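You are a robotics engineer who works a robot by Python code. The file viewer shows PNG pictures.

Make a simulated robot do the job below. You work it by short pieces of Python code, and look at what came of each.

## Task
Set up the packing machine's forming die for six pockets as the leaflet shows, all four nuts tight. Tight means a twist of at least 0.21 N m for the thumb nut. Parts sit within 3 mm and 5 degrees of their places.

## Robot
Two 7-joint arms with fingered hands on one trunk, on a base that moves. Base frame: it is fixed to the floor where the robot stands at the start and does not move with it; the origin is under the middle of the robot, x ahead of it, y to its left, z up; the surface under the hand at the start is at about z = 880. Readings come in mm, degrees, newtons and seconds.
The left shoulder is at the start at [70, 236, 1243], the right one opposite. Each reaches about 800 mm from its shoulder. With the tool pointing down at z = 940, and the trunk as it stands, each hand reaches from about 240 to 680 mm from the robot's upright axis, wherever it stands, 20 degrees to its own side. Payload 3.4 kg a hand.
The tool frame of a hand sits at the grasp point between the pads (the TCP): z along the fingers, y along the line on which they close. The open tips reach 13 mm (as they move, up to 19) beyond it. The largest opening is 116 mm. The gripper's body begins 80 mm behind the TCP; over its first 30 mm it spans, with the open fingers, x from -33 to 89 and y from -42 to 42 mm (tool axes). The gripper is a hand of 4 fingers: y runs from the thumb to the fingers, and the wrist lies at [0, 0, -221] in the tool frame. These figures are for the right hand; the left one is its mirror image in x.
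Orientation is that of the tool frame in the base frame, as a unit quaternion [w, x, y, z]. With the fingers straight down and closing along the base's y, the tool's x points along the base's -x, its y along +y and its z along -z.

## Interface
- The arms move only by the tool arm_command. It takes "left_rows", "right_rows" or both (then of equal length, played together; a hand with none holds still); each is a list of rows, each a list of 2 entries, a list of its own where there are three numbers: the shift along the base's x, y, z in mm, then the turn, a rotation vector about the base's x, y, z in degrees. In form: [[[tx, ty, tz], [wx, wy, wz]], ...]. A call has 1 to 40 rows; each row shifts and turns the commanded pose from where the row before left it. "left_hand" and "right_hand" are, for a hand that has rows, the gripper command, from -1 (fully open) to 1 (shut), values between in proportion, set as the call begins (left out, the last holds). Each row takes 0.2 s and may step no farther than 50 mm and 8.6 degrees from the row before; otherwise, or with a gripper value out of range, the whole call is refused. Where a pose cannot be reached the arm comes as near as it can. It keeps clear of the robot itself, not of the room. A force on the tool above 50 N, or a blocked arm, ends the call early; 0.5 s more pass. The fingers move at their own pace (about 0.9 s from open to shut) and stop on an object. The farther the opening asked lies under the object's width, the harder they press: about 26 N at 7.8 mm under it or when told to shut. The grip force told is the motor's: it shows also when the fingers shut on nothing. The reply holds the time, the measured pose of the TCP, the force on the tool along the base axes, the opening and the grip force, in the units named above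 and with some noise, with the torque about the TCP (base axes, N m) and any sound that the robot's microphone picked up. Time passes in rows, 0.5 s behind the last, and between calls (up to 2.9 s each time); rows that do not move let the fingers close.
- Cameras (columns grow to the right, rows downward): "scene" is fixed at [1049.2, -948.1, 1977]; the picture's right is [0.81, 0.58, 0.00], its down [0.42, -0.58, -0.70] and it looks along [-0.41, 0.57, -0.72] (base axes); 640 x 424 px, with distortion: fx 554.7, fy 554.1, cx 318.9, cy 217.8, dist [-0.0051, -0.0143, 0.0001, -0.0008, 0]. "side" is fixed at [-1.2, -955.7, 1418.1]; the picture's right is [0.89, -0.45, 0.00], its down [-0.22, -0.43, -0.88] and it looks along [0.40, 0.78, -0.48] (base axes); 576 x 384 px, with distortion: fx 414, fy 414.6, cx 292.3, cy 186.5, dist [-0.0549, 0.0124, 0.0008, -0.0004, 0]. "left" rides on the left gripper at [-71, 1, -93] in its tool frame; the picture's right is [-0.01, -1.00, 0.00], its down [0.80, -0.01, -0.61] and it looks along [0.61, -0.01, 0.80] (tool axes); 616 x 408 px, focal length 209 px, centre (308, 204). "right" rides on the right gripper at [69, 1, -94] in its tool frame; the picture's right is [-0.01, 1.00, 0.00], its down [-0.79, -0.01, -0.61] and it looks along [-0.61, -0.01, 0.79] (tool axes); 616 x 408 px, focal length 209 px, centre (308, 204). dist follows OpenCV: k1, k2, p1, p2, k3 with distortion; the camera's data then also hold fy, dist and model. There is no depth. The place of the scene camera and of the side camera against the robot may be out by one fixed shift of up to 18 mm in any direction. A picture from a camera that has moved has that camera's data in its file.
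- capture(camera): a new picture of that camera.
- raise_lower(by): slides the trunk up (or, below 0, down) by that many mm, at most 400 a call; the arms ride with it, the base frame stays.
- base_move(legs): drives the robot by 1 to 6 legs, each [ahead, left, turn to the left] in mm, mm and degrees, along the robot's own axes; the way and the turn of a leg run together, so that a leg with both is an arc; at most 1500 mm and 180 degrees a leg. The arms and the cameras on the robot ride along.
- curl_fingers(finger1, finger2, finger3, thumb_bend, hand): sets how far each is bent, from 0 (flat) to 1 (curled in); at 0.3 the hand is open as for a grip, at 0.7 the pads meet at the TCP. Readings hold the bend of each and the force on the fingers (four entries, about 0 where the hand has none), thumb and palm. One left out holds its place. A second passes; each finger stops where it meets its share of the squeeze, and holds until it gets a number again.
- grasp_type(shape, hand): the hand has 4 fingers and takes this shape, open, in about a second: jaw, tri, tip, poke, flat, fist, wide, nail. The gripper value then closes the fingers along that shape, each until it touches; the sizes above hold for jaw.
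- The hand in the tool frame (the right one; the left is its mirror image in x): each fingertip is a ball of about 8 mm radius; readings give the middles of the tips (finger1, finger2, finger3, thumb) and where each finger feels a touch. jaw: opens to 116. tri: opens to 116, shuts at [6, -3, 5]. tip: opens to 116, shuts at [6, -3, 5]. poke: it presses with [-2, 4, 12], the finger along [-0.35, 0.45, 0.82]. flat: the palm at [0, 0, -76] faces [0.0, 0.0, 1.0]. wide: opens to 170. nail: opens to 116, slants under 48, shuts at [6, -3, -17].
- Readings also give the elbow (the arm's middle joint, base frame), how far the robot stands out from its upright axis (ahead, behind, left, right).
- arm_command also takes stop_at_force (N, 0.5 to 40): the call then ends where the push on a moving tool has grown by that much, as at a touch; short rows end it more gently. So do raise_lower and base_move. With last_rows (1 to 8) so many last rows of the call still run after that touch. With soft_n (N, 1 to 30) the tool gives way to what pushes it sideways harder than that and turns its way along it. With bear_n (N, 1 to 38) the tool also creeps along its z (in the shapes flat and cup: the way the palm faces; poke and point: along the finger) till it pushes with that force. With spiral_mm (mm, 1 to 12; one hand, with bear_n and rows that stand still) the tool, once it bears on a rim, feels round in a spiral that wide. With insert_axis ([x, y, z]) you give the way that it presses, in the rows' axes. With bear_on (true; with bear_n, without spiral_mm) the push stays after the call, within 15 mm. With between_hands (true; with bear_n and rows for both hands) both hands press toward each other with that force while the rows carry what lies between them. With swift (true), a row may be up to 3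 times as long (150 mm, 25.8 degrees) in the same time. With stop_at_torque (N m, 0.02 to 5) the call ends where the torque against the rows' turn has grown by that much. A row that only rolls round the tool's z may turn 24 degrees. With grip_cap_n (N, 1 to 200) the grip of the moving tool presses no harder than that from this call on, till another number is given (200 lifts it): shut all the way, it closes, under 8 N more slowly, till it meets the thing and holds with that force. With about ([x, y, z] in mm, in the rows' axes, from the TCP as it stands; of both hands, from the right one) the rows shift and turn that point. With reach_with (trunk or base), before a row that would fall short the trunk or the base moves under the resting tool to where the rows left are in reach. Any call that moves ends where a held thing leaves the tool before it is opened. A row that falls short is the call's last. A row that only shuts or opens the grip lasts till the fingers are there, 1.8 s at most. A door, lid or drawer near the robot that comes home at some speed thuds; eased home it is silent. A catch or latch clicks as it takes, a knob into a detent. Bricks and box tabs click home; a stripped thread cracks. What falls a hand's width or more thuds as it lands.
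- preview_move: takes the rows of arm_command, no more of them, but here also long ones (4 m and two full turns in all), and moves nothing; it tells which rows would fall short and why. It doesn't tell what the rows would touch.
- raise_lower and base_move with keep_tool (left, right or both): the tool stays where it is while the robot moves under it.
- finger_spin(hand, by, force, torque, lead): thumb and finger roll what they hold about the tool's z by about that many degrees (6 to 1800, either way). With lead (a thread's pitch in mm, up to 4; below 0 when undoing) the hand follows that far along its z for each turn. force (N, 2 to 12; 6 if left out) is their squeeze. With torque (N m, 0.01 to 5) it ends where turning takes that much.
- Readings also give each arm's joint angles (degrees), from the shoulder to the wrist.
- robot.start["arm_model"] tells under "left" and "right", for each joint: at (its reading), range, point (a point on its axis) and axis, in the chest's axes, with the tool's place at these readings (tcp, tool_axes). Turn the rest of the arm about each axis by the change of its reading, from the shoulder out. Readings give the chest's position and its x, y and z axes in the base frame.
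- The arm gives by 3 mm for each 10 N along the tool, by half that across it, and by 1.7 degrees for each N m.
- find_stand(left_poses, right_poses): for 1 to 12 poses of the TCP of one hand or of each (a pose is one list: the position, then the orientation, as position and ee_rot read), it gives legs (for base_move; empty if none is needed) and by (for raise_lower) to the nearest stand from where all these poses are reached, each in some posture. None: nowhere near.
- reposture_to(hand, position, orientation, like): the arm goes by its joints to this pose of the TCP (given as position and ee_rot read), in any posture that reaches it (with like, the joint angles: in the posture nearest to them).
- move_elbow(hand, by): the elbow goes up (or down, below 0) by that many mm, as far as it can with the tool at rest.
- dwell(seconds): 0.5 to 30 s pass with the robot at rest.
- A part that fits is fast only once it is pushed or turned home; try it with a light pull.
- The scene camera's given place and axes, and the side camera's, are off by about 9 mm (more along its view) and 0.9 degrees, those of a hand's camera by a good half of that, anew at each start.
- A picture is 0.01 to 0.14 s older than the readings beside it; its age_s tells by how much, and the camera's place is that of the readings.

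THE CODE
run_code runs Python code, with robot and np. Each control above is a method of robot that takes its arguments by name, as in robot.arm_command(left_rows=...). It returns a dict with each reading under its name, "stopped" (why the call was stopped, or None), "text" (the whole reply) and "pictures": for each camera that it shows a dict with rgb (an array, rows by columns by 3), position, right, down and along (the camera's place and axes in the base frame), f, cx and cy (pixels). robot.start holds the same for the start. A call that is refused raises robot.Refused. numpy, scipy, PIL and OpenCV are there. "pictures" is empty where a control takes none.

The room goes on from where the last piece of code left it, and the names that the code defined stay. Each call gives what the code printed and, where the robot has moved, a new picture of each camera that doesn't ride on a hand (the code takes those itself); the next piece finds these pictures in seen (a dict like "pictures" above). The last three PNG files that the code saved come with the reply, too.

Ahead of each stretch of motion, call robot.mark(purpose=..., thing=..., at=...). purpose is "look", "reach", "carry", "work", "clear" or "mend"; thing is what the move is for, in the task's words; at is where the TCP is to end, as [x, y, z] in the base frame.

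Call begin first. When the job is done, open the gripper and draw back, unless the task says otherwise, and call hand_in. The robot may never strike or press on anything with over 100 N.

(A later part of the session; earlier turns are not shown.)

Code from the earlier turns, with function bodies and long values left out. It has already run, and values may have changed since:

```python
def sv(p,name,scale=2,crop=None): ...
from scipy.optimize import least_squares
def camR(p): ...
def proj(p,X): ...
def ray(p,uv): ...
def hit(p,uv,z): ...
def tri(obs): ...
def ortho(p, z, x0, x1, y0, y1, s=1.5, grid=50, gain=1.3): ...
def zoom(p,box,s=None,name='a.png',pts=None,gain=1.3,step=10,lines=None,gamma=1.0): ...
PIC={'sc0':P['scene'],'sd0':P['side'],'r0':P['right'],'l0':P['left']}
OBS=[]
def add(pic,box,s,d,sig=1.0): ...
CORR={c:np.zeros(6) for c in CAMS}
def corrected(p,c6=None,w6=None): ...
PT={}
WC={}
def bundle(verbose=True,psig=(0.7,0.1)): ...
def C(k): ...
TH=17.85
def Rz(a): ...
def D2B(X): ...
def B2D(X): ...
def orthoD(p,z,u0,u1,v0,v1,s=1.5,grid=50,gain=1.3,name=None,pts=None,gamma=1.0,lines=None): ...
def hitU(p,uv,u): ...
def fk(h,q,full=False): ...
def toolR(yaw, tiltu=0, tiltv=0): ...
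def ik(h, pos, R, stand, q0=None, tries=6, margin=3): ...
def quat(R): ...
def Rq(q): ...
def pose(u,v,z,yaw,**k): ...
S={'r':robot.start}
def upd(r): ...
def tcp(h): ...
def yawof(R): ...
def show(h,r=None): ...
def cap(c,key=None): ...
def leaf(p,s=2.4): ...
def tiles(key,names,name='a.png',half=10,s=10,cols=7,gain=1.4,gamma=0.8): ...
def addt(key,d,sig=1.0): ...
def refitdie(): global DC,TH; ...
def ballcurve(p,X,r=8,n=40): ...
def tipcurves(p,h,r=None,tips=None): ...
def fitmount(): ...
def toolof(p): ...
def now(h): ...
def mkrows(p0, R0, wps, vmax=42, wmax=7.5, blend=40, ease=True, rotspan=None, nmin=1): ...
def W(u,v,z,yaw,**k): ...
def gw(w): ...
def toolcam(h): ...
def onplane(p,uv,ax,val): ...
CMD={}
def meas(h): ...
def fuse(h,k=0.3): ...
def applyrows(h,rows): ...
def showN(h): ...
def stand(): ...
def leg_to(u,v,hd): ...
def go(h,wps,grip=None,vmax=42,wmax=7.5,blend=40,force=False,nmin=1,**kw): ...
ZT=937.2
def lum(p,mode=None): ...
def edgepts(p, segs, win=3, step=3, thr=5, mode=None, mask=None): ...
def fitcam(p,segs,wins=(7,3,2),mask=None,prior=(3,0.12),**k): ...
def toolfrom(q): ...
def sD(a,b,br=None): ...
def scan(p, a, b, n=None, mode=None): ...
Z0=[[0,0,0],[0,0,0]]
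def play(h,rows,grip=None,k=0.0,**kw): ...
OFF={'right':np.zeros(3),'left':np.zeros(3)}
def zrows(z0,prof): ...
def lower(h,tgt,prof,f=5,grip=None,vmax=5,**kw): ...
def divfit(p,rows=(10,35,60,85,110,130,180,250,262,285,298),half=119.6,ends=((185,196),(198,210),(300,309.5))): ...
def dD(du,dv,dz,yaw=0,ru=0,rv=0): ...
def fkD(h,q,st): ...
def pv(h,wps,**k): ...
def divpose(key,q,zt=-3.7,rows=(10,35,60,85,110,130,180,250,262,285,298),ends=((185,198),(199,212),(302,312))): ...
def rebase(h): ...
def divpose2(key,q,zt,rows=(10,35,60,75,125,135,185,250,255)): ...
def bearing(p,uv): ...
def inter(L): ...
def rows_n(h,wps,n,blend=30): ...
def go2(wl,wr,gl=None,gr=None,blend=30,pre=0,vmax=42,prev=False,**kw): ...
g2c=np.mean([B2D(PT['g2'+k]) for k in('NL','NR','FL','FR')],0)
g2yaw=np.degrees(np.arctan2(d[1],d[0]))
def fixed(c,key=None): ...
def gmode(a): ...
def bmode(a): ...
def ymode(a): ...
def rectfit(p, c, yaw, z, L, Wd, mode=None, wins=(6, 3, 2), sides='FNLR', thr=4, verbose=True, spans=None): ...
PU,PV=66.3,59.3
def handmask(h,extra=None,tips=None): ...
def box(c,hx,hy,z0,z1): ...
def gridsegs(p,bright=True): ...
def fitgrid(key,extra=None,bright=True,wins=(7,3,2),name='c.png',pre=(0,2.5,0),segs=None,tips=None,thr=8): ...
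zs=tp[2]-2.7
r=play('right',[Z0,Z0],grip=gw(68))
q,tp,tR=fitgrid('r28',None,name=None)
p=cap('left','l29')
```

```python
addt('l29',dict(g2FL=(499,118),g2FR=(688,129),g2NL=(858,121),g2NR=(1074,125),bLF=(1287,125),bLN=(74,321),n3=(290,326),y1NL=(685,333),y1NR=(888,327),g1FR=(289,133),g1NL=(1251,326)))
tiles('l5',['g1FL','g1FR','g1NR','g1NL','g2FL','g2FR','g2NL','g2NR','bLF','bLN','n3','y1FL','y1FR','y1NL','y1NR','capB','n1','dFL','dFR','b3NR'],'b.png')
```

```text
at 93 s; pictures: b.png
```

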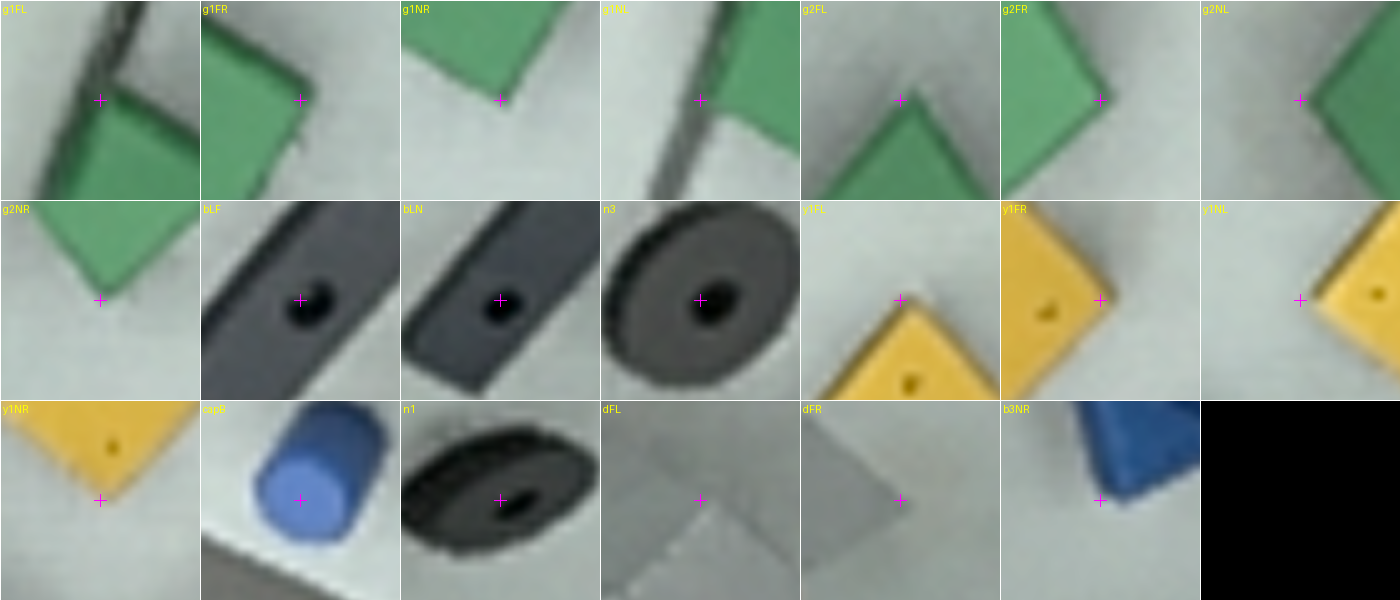

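```python
addt('l5',dict(g1FL=(108,97),g1FR=(313,100),g1NR=(504,102),g2FL=(911,89),g2FR=(1115,97),g2NL=(1307,102),g2NR=(106,299),bLF=(311,304),bLN=(502,306),n3=(715,303),y1FL=(912,298),y1FR=(1119,299),y1NL=(1311,299),y1NR=(108,503),capB=(302,498),n1=(516,506),dFL=(711,502),b3NR=(1121,504)))
def refitleft():
    keys=sorted({o[0] for o in OBS if PIC[o[0]]['cam']=='left'})
    def f(x):
        r=[]
        for i,k in enumerate(keys):
            w=x[6+6*i:12+6*i];p=corrected(PIC[k],x[:6],w);O=[o for o in OBS if o[0]==k and o[1] in PT]
            r+=[((proj(p,np.array([PT[o[1]] for o in O]))-np.array([o[2] for o in O]))/0.4).ravel(),w[:3]/1.3,w[3:]/0.1]
        return np.concatenate(r+[x[:3]/5,x[3:6]/0.5])
    s=least_squares(f,np.concatenate([CORR['left'],np.zeros(6*len(keys))]),loss='soft_l1');print(CORR['left'].round(2),s.x[:6].round(2));print(dict(zip(keys,s.x[6:].reshape(-1,6).round(2).tolist())))
    CORR['left']=s.x[:6]
    for i,k in enumerate(keys): WC[k]=s.x[6+6*i:12+6*i]
refitleft();fitmount()
p=cap('left','l29');rebase('left');print(B2D(CMD['left'][0]))
xg=rectfit(p,g2c,g2yaw,891.8,110,57,gmode)
b3c=np.mean([B2D(PT['b3'+k]) for k in('NL','NR','FL','FR')],0);d=B2D(PT['b3FL']+PT['b3FR'])-B2D(PT['b3NL']+PT['b3NR']);b3yaw=np.degrees(np.arctan2(d[1],d[0]));print(b3c,b3yaw)
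```

```text
[-0.06  8.25  1.78 -0.02 -0.26  0.57] [ 0.08  7.06  2.65  0.01 -0.25  0.62]
{'l0': [-0.79, 0.57, 2.08, 0.01, 0.01, -0.04], 'l1': [0.32, -0.17, 0.44, -0.05, -0.04, 0.02], 'l29': [1.4, 0.75, -1.79, 0.03, 0.01, 0.02], 'l5': [-1.12, 0.17, -0.45, 0.02, 0.05, 0.02]}
right [ 65.03  -2.61 -95.85   7.75] 0.43
left [-61.27  -0.81 -94.5    7.47] 0.73
[ 49.99535535 403.74796683 963.7350128 ]
rect c [ 51.25 402.46] yaw 72.6 L,W [110.71  57.4 ] {'F': 40, 'N': 40, 'L': 25, 'R': 17} rms 0.12
[ 235.25083441 -157.01458422  884.95956725] -14.067379175621742
at 93 s; pictures: none, as the robot has not moved
```

```python
rebase('right')
robot.mark(purpose='reach',thing='second green spacer',at=D2B([xg[0],xg[1],895]).tolist())
go2([W(xg[0],xg[1],930,xg[2]),W(xg[0],xg[1],900,xg[2])],[W(65,57,990,90.6),W(85,-150,1005,125),W(215,-168,985,160),W(235,-159,955,166)],gl=gw(70),gr=gw(24),blend=30)
p=cap('left','l30');x=rectfit(p,xg[:2],xg[2],891.8,110,57,gmode);zoom(p,(0,0,616,408),2.4,'a.png',step=0)
p=cap('right','r30');zoom(p,(0,0,616,408),2.4,'b.png',step=0)
```

```text
left t 96.6 D [ 48.  401.4 899.9] est [ 50.3 402.2 900. ] yaw/tilt [72.7  -0.11  0.06] F [-0.   0.2  0.2] T [-0.01  0.01  0.  ] w 69.9 g 0.0 q [76, 31, -90, 71, -99, 79, -6] stop None
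right t 96.6 D [ 235.7 -159.3  953.8] est [ 235.2 -159.1  954.6] yaw/tilt [166.02  -0.1    0.  ] F [ 0.3  0.1 -0.4] T [ 0.01 -0.   -0.02] w 23.3 g 0.1 q [49, 76, -56, 103, -100, 87, -22] stop None
rect c [ 47.8  401.83] yaw 72.56 L,W [111.72  57.46] {'F': 52, 'N': 54, 'L': 41, 'R': 23} rms 0.11
at 97 s; pictures: scene, side, a.png, b.png
```

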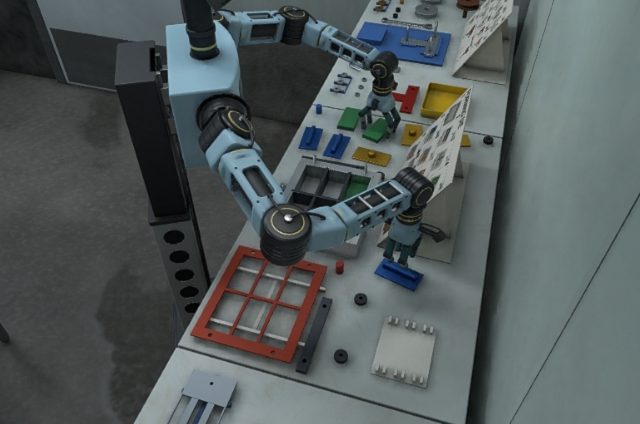

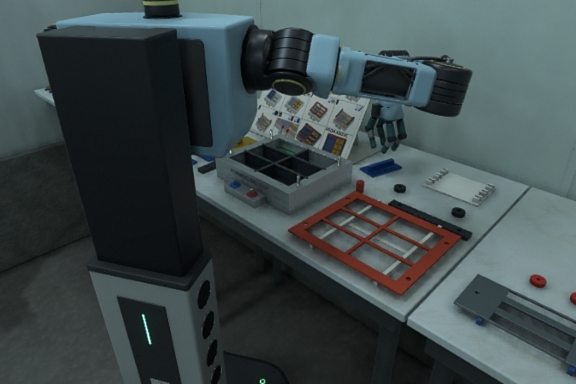

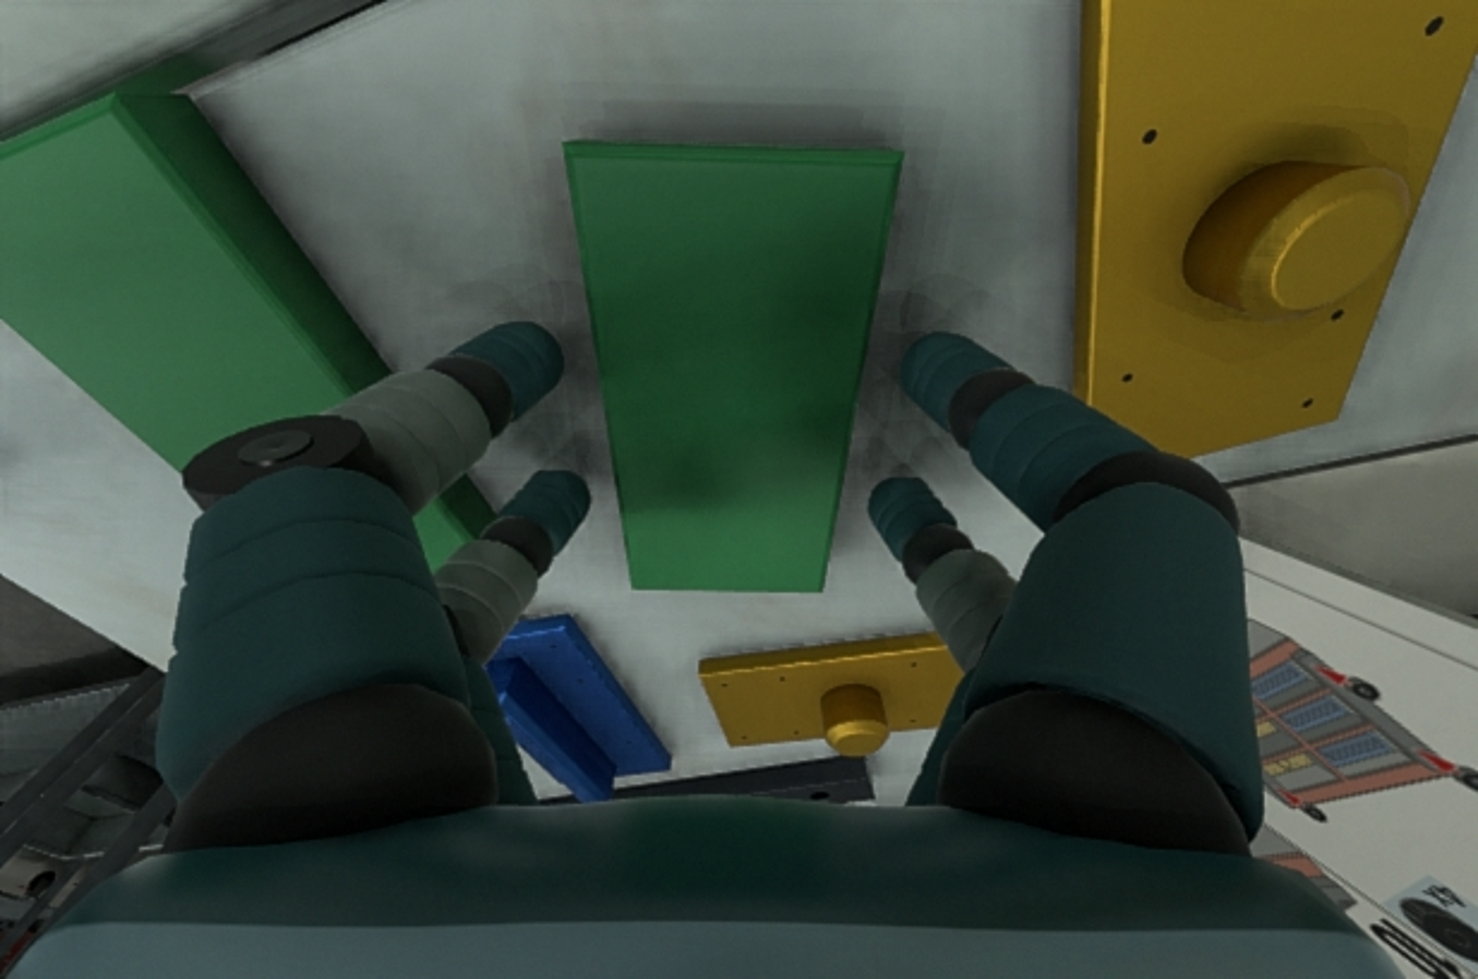

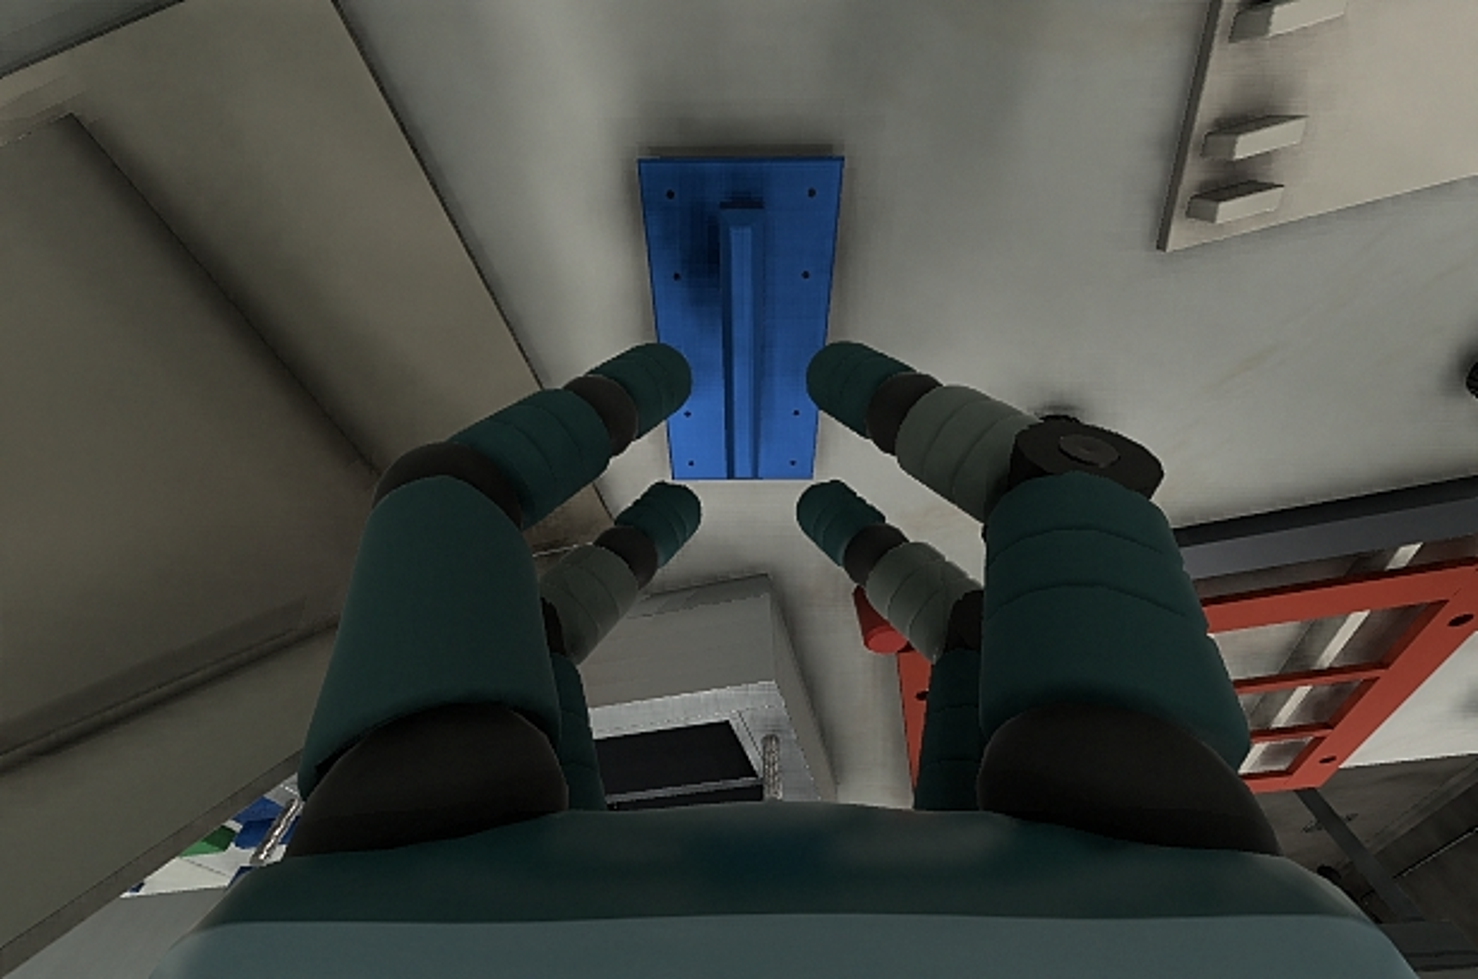

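```python
rebase('left')
r=play('left',zrows(900,[(889,1.0)]),stop_at_force=2.5);print(r['left_fingertips'],r['left_finger forces'])
p=cap('left','l31');x=rectfit(p,x[:2],x[2],891.8,110,57,gmode);t=B2D(now('left')[0]);print(t)
if np.linalg.norm(x[:2]-t[:2])<2.5:
    play('left',[dD(0,0,2.8)])
    r=play('left',[Z0,Z0],grip=1,grip_cap_n=12);print(r['left_fingertips'],r['left_finger forces'],r.get('left_touch'))
    p=cap('left','l32');x=rectfit(p,x[:2],x[2],891.8,110,57,gmode);zoom(p,(0,0,616,408),2.4,'a.png',step=0)
```

```text
left t 99.2 D [ 51.3 401.3 893.4] est [ 51.3 401.3 893.4] yaw/tilt [72.74 -0.11  0.03] F [-0.6 -0.5  0.8] T [-0.03 -0.01  0.  ] w 69.8 g 0.0 q [75, 30, -91, 70, -100, 78, -6] stop stopped in row 11 (left hand): the force on the tool changed by as much as was asked; the commanded pose now lies on the row's line, as far along as the tool got
    stopped in row 11 (left hand) the force on the tool changed by as much as was asked; the commanded pose now lies on the row's line, as far along as the tool got
[[-18.9, 42.7, 5.4], [19.4, 43.6, 4.4], [18.0, -42.5, 4.1], [-18.7, -42.9, 3.9]] [0.3, 0.5, 0.8, 0.0, 0.0, 0.0]
rect c [ 50.33 401.14] yaw 72.56 L,W [112.69  58.08] {'F': 55, 'N': 56, 'L': 44, 'R': 24} rms 0.09
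[ 51.31323821 401.28221745 893.3580305 ]
left t 99.9 D [ 51.4 401.1 896.7] est [ 51.3 401.3 896.2] yaw/tilt [72.8  -0.01  0.05] F [ 0.2  0.2 -0.4] T [0.02 0.02 0.02] w 69.8 g 0.0 q [76, 31, -91, 71, -100, 78, -6] stop None
left t 101.5 D [ 51.4 401.  896.4] est [ 51.3 401.3 896.2] yaw/tilt [72.8  -0.07  0.02] F [ 0.2  0.1 -0. ] T [-0.    0.02 -0.01] w 51.2 g 12.1 q [76, 31, -91, 71, -100, 78, -6] stop None
[[-19.3, 34.9, 4.4], [19.9, 34.4, 5.3], [19.0, -32.8, 5.2], [-18.7, -32.4, 3.4]] [10.9, 11.0, 10.7, 0.1, 11.4, 0.1] [[-19.7, 29.2, 5.2], [19.1, 29.1, 4.7], [18.8, -27.7, 4.6], [-19.4, -27.9, 3.8]]
rect c [ 50.64 401.08] yaw 72.65 L,W [112.58  58.01] {'F': 44, 'N': 52, 'L': 43, 'R': 23} rms 0.12
at 102 s; pictures: scene, side, a.png
```

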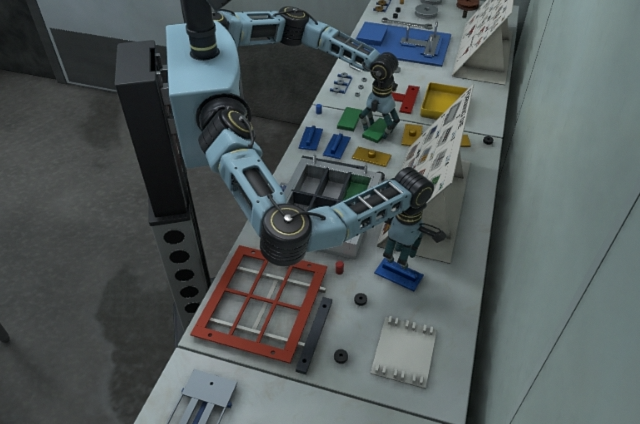

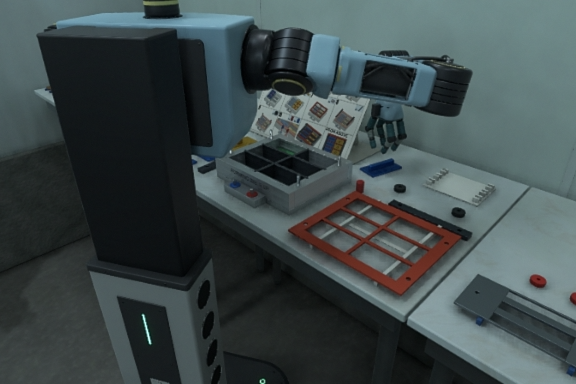

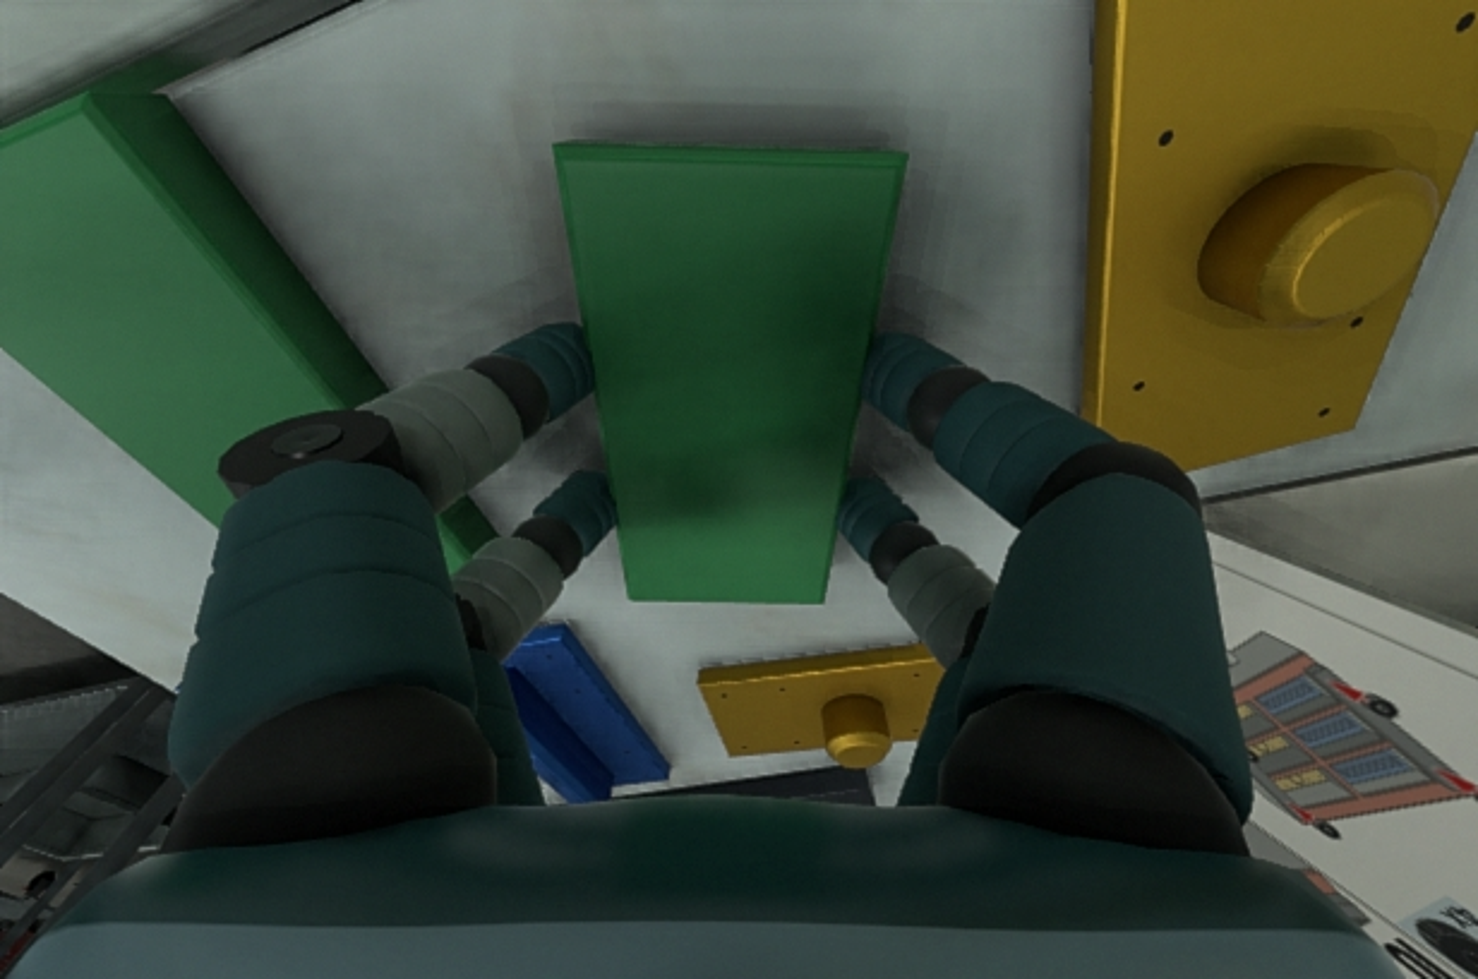

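```python
robot.mark(purpose='carry',thing='second green spacer',at=D2B([0,PV,950]).tolist())
go('left',[W(50,399,940,73),W(15,270,980,85),W(0,120,978,90),W(-1,PV-1.5,964,90)],vmax=34,blend=30)
print(S['r']['left_finger forces'])
p=cap('left','l33');q,tp,tR=fitgrid('l33',box((0.5,0),56,29.5,0,16),pre=(0,0,-1))
zs=tp[2]-2.95;x=rectfit(q,B2D(tp),90,zs,109.5,57,gmode,sides='FNR')
orthoD(q,ZT,-60,60,-30,150,7,grid=5,name='a.png',gamma=0.6,gain=1.4);print(B2D(q['position']))
```

```text
left t 104.9 D [ -1.   57.  964.2] est [ -1.   57.6 964.1] yaw/tilt [89.93  0.    0.05] F [-0.2  0.6 -1.4] T [-0.02 -0.   -0.02] w 51.0 g 12.2 q [78, 1, -91, 96, -102, 90, 66] stop None
[11.1, 10.9, 10.6, 0.0, 11.3, 0.1]
cam shift (die axes) [0.99 0.45 0.21] [-0.02 -0.03 -0.19] res {1: (22, 0.0), 2: (7, 0.0), 3: (11, 0.0), 4: (5, -0.1), 5: (2, -0.4), 11: (23, 0.0), 12: (2, -0.0)}
tool [ -0.11  57.4  963.42] [89.74  0.03  0.03]
rect c [-0.63 57.28] yaw 89.7 L,W [109.5   57.04] {'F': 52, 'N': 52, 'R': 23} rms 0.2
[   0.91603826  118.61041893 1057.96357059]
at 105 s; pictures: scene, side, c.png, a.png
```

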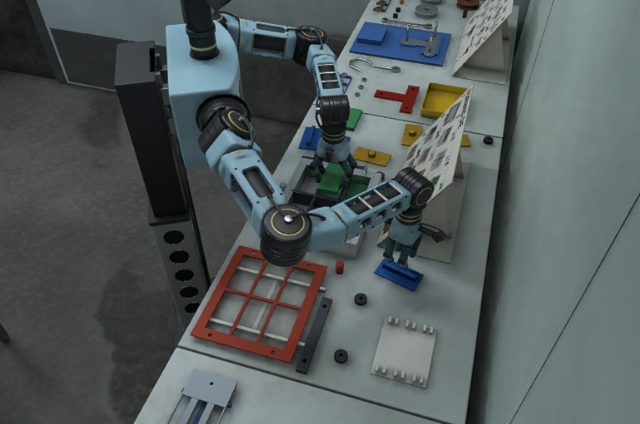

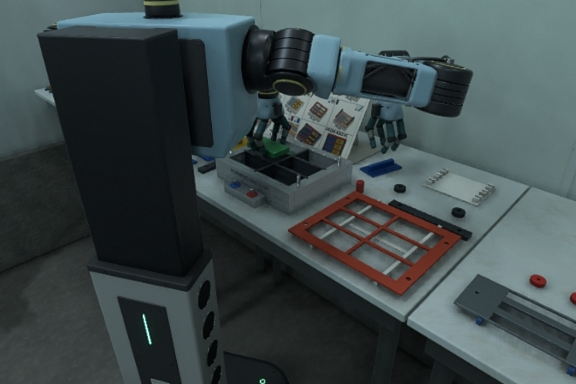

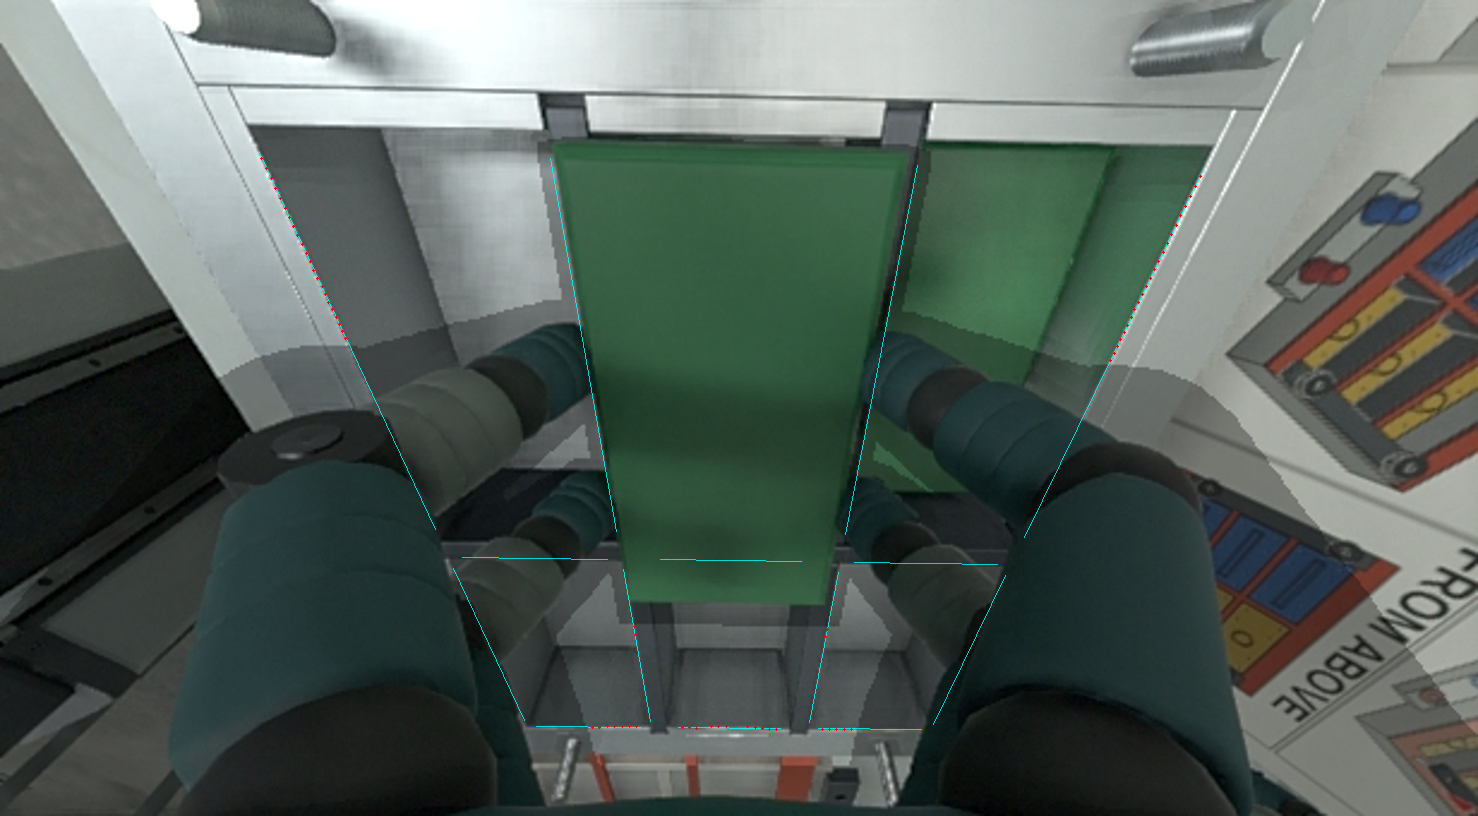

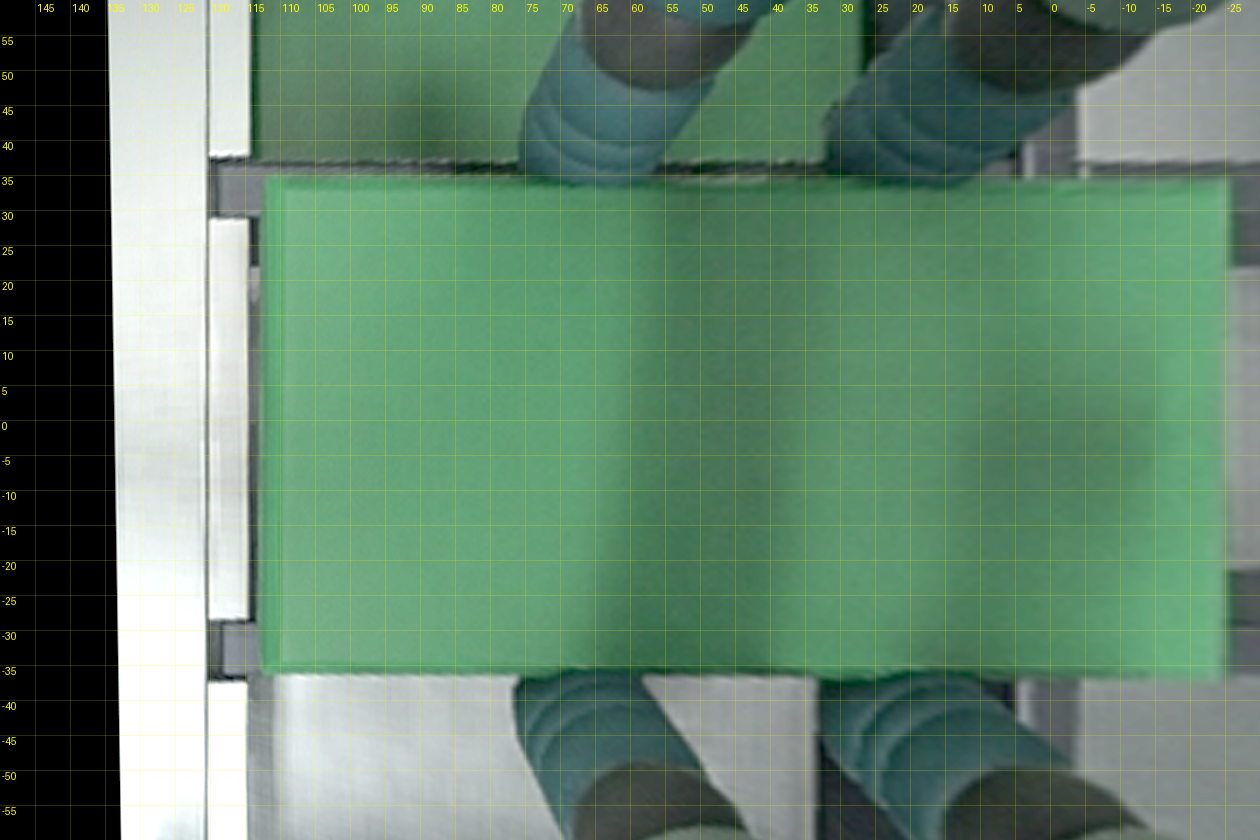

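```python
CMD['left']=(tp,tR)
play('left',[dD(0.7,1.1,-4.5,0.2),dD(0.5,0.8,-3.5,0.2)])
def chkL(key,uc,vc=PV,mode=gmode,zoff=2.95):
    cap('left',key);q,tp,tR=fitgrid(key,box((0.5,0),56,29.5,0,16),pre=(0.8,0.4,-1),name=None)
    x=rectfit(q,B2D(tp),90,tp[2]-zoff,110.4,57,mode,sides='FNR')
    orthoD(q,ZT+1,uc-42,uc+42,vc+35,vc+70,14,grid=5,name='a.png',gamma=0.55,gain=1.4);print('cam',B2D(q['position']).round(1));return q,tp,tR,x
q,tp,tR,x=chkL('l34',0)
```

```text
left t 105.6 D [ -2.2  59.4 957.3] est [  1.1  59.3 955.4] yaw/tilt [90.25 -0.1   0.03] F [-0.2 -0.8 -1.5] T [ 0.02  0.05 -0.01] w 51.0 g 12.1 q [78, 1, -91, 95, -103, 90, 65] stop None
cam shift (die axes) [ 0.88  0.45 -0.92] [-0.19 -0.48  0.08] res {1: (20, 0.2), 2: (5, 0.6), 3: (14, 0.0), 4: (5, -0.6), 5: (4, -0.3), 6: (6, -0.3), 11: (20, 0.1), 12: (4, 0.2)}
tool [  0.31  59.98 955.6 ] [90.32  0.38 -0.16]
rect c [-0.21 60.14] yaw 90.28 L,W [110.4   57.29] {'F': 53, 'N': 52, 'R': 23} rms 0.15
cam [   0.1  121.5 1049.9]
at 106 s; pictures: scene, side, a.png
```

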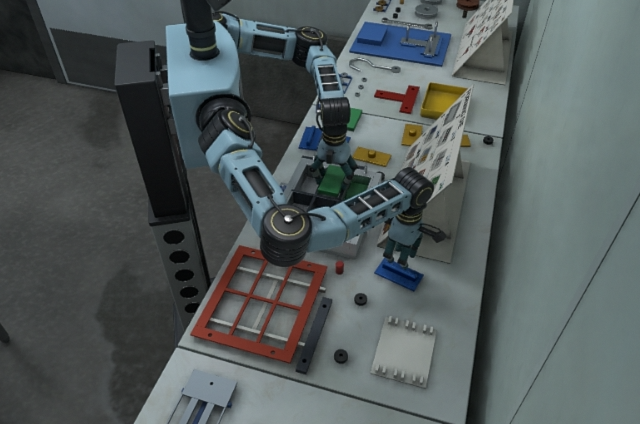

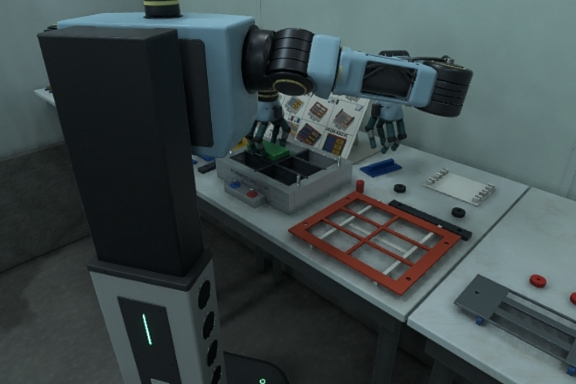

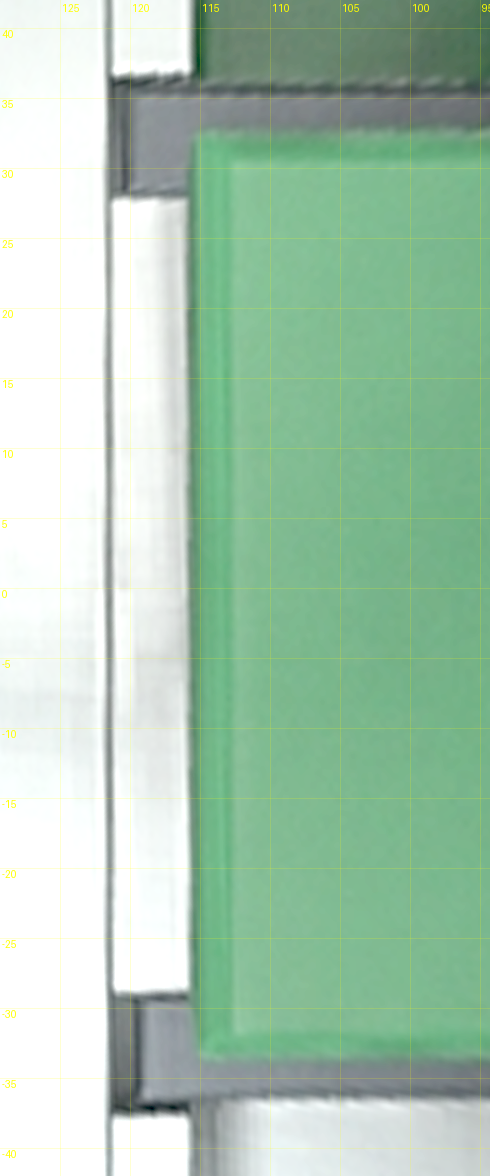

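```python
CMD['left']=(D2B([0.3,59.2,955.6]),now('left')[1]);OFF['left']=Rz(TH)@np.array([0.9,0.4,-1])
r=play('left',[dD(0,-0.2,-0.8)]+zrows(954.8,[(945,0.8)]),stop_at_force=2.5);print(r['left_fingertips'],r['left_finger forces'])
q,tp,tR,x=chkL('l35',0)
```

```text
left t 107.8 D [ -1.3  59.1 951.7] est [ -0.4  59.5 950.7] yaw/tilt [90.4  -0.12 -0.03] F [-0.7 -1.1 -0.4] T [-0.03  0.02 -0.03] w 51.0 g 11.9 q [77, 1, -92, 95, -103, 89, 65] stop stopped in row 8 (left hand): the force on the tool changed by as much as was asked; the commanded pose now lies on the row's line, as far along as the tool got
    stopped in row 8 (left hand) the force on the tool changed by as much as was asked; the commanded pose now lies on the row's line, as far along as the tool got
[[-19.3, 34.9, 4.4], [19.9, 34.4, 5.3], [19.0, -32.8, 5.2], [-18.7, -32.4, 3.4]] [11.3, 11.3, 10.7, 0.0, 11.4, 0.0]
cam shift (die axes) [ 1.12  0.38 -0.09] [-0.19 -0.22 -0.22] res {1: (20, 0.3), 2: (5, 0.4), 3: (14, 0.0), 4: (5, -0.4), 5: (6, -0.2), 6: (17, -0.8), 9: (1, -0.0), 11: (20, -0.1), 12: (5, 0.2), 13: (7, 1.0)}
tool [  0.72  59.55 950.81] [90.18  0.1  -0.22]
rect c [ 0.17 59.55] yaw 90.14 L,W [110.4   57.27] {'F': 53, 'N': 53, 'R': 23} rms 0.19
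cam [   1.2  121.2 1045.1]
at 108 s; pictures: scene, side, a.png
```

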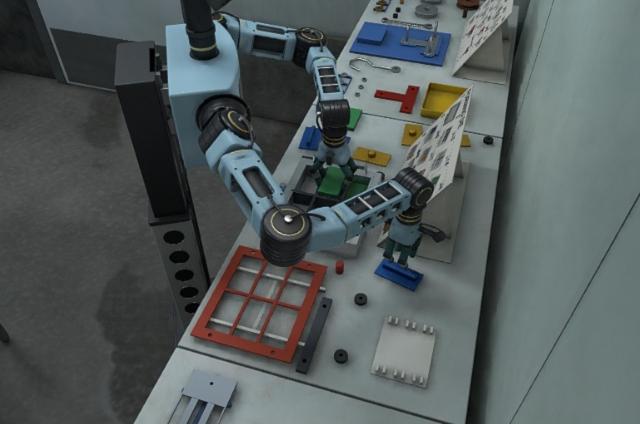

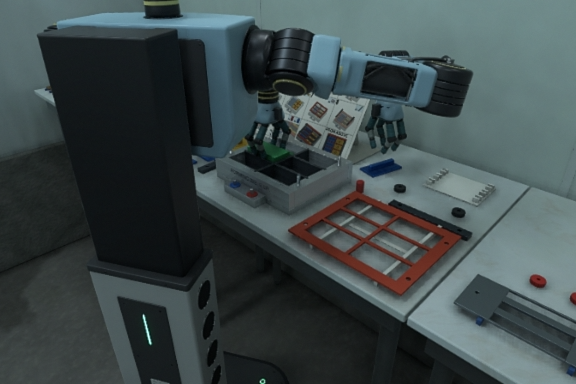

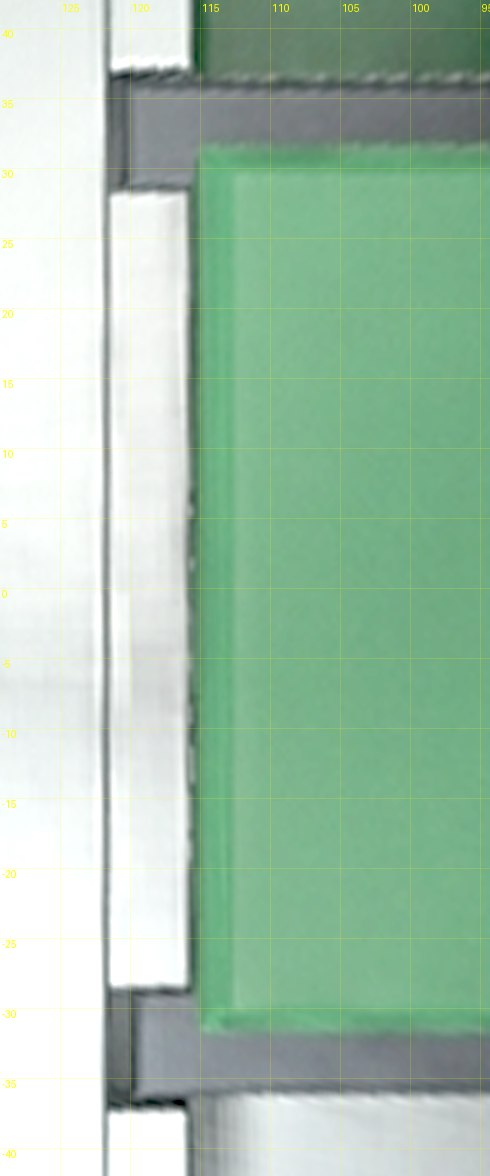

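```python
robot.mark(purpose='clear',thing='second green spacer',at=D2B([0,PV,951]).tolist())
r=play('left',[Z0,Z0],grip=gw(69))
p=cap('left','l36');zoom(p,(0,0,616,408),2.4,'a.png',step=0)
zoom(fixed('scene'),(290,90,420,200),8,'b.png')
```

```text
left t 108.9 D [ -1.1  59.3 952. ] est [ -0.4  59.5 950.7] yaw/tilt [90.44 -0.08  0.01] F [ 0.1 -0.2 -0.5] T [ 0.   -0.02 -0.02] w 69.0 g 0.1 q [77, 1, -92, 95, -103, 89, 65] stop None
at 109 s; pictures: scene, side, a.png, b.png
```

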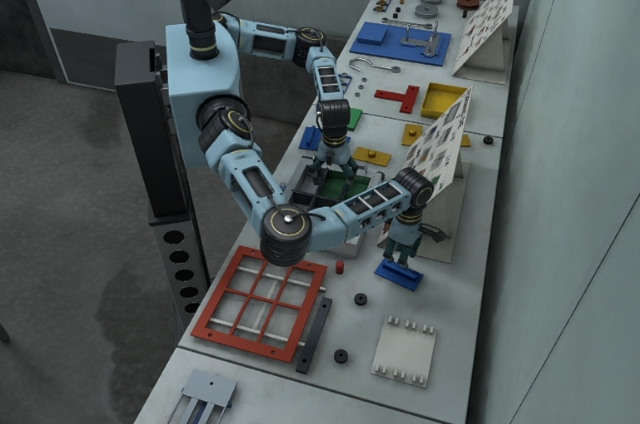

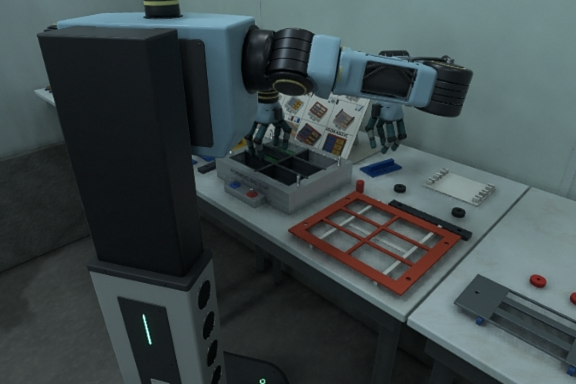

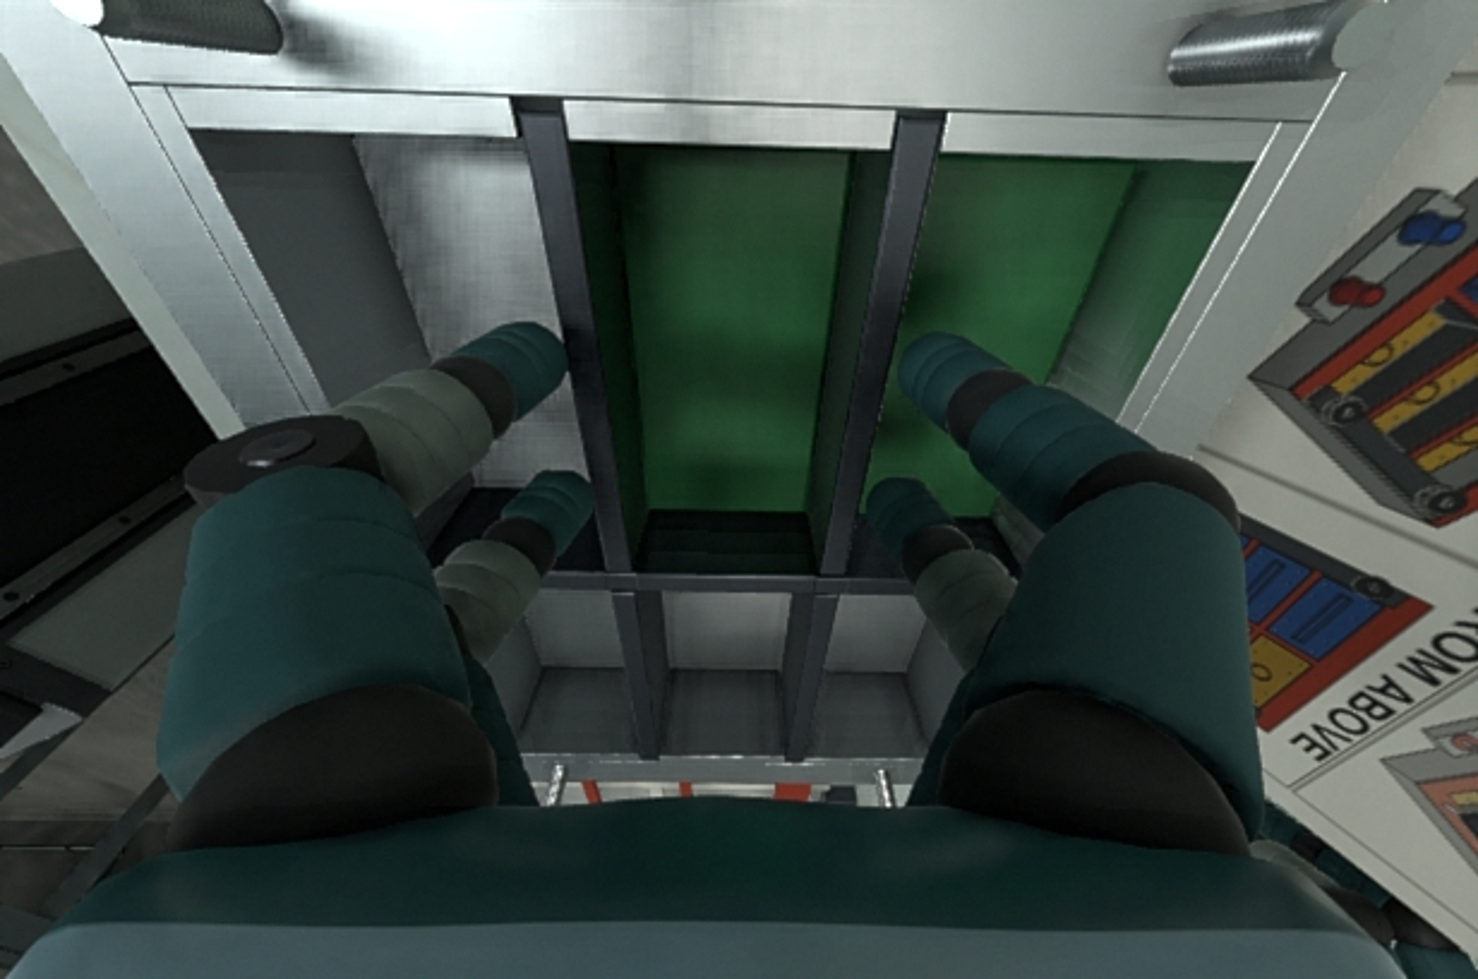

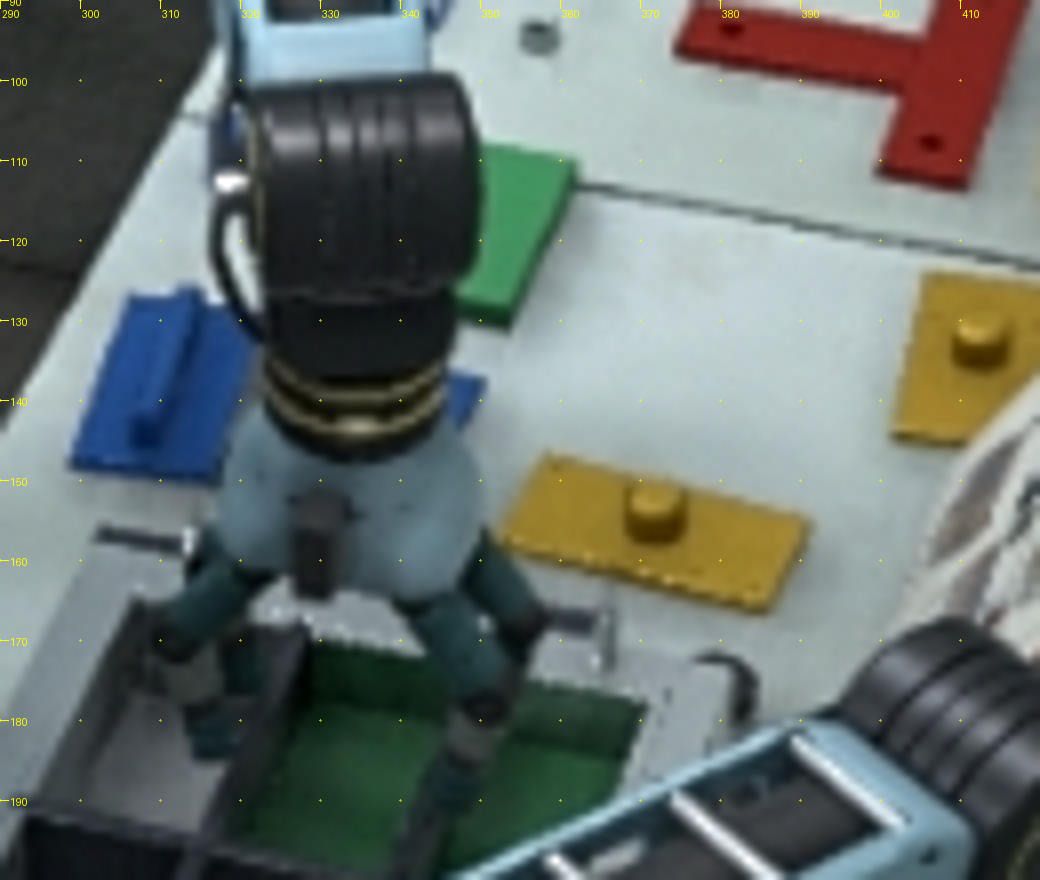

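```python
rebase('left')
robot.mark(purpose='reach',thing='third green spacer',at=D2B([-53,435.5,896]).tolist())
go('left',[W(-1,62,975,90.4),W(-5,200,978,90),W(-52,425,945,89.5),W(-53.5,435.3,908,89.5)],blend=30)
p=cap('left','l37');x=rectfit(p,(-53,435),89.5,891.8,111,57.5,gmode);zoom(p,(0,0,616,408),2.4,'a.png',step=0)
```

```text
left t 111.8 D [-55.1 435.6 907. ] est [-54.  435.4 907.7] yaw/tilt [89.23 -0.12  0.07] F [-0.2 -0.3  0.1] T [ 0.02  0.02 -0.01] w 69.0 g 0.1 q [73, 54, -89, 97, -102, 79, 13] stop None
rect c [-55.2  433.84] yaw 89.23 L,W [110.98  57.24] {'F': 50, 'N': 51, 'L': 38, 'R': 22} rms 0.12
at 112 s; pictures: scene, side, a.png
```

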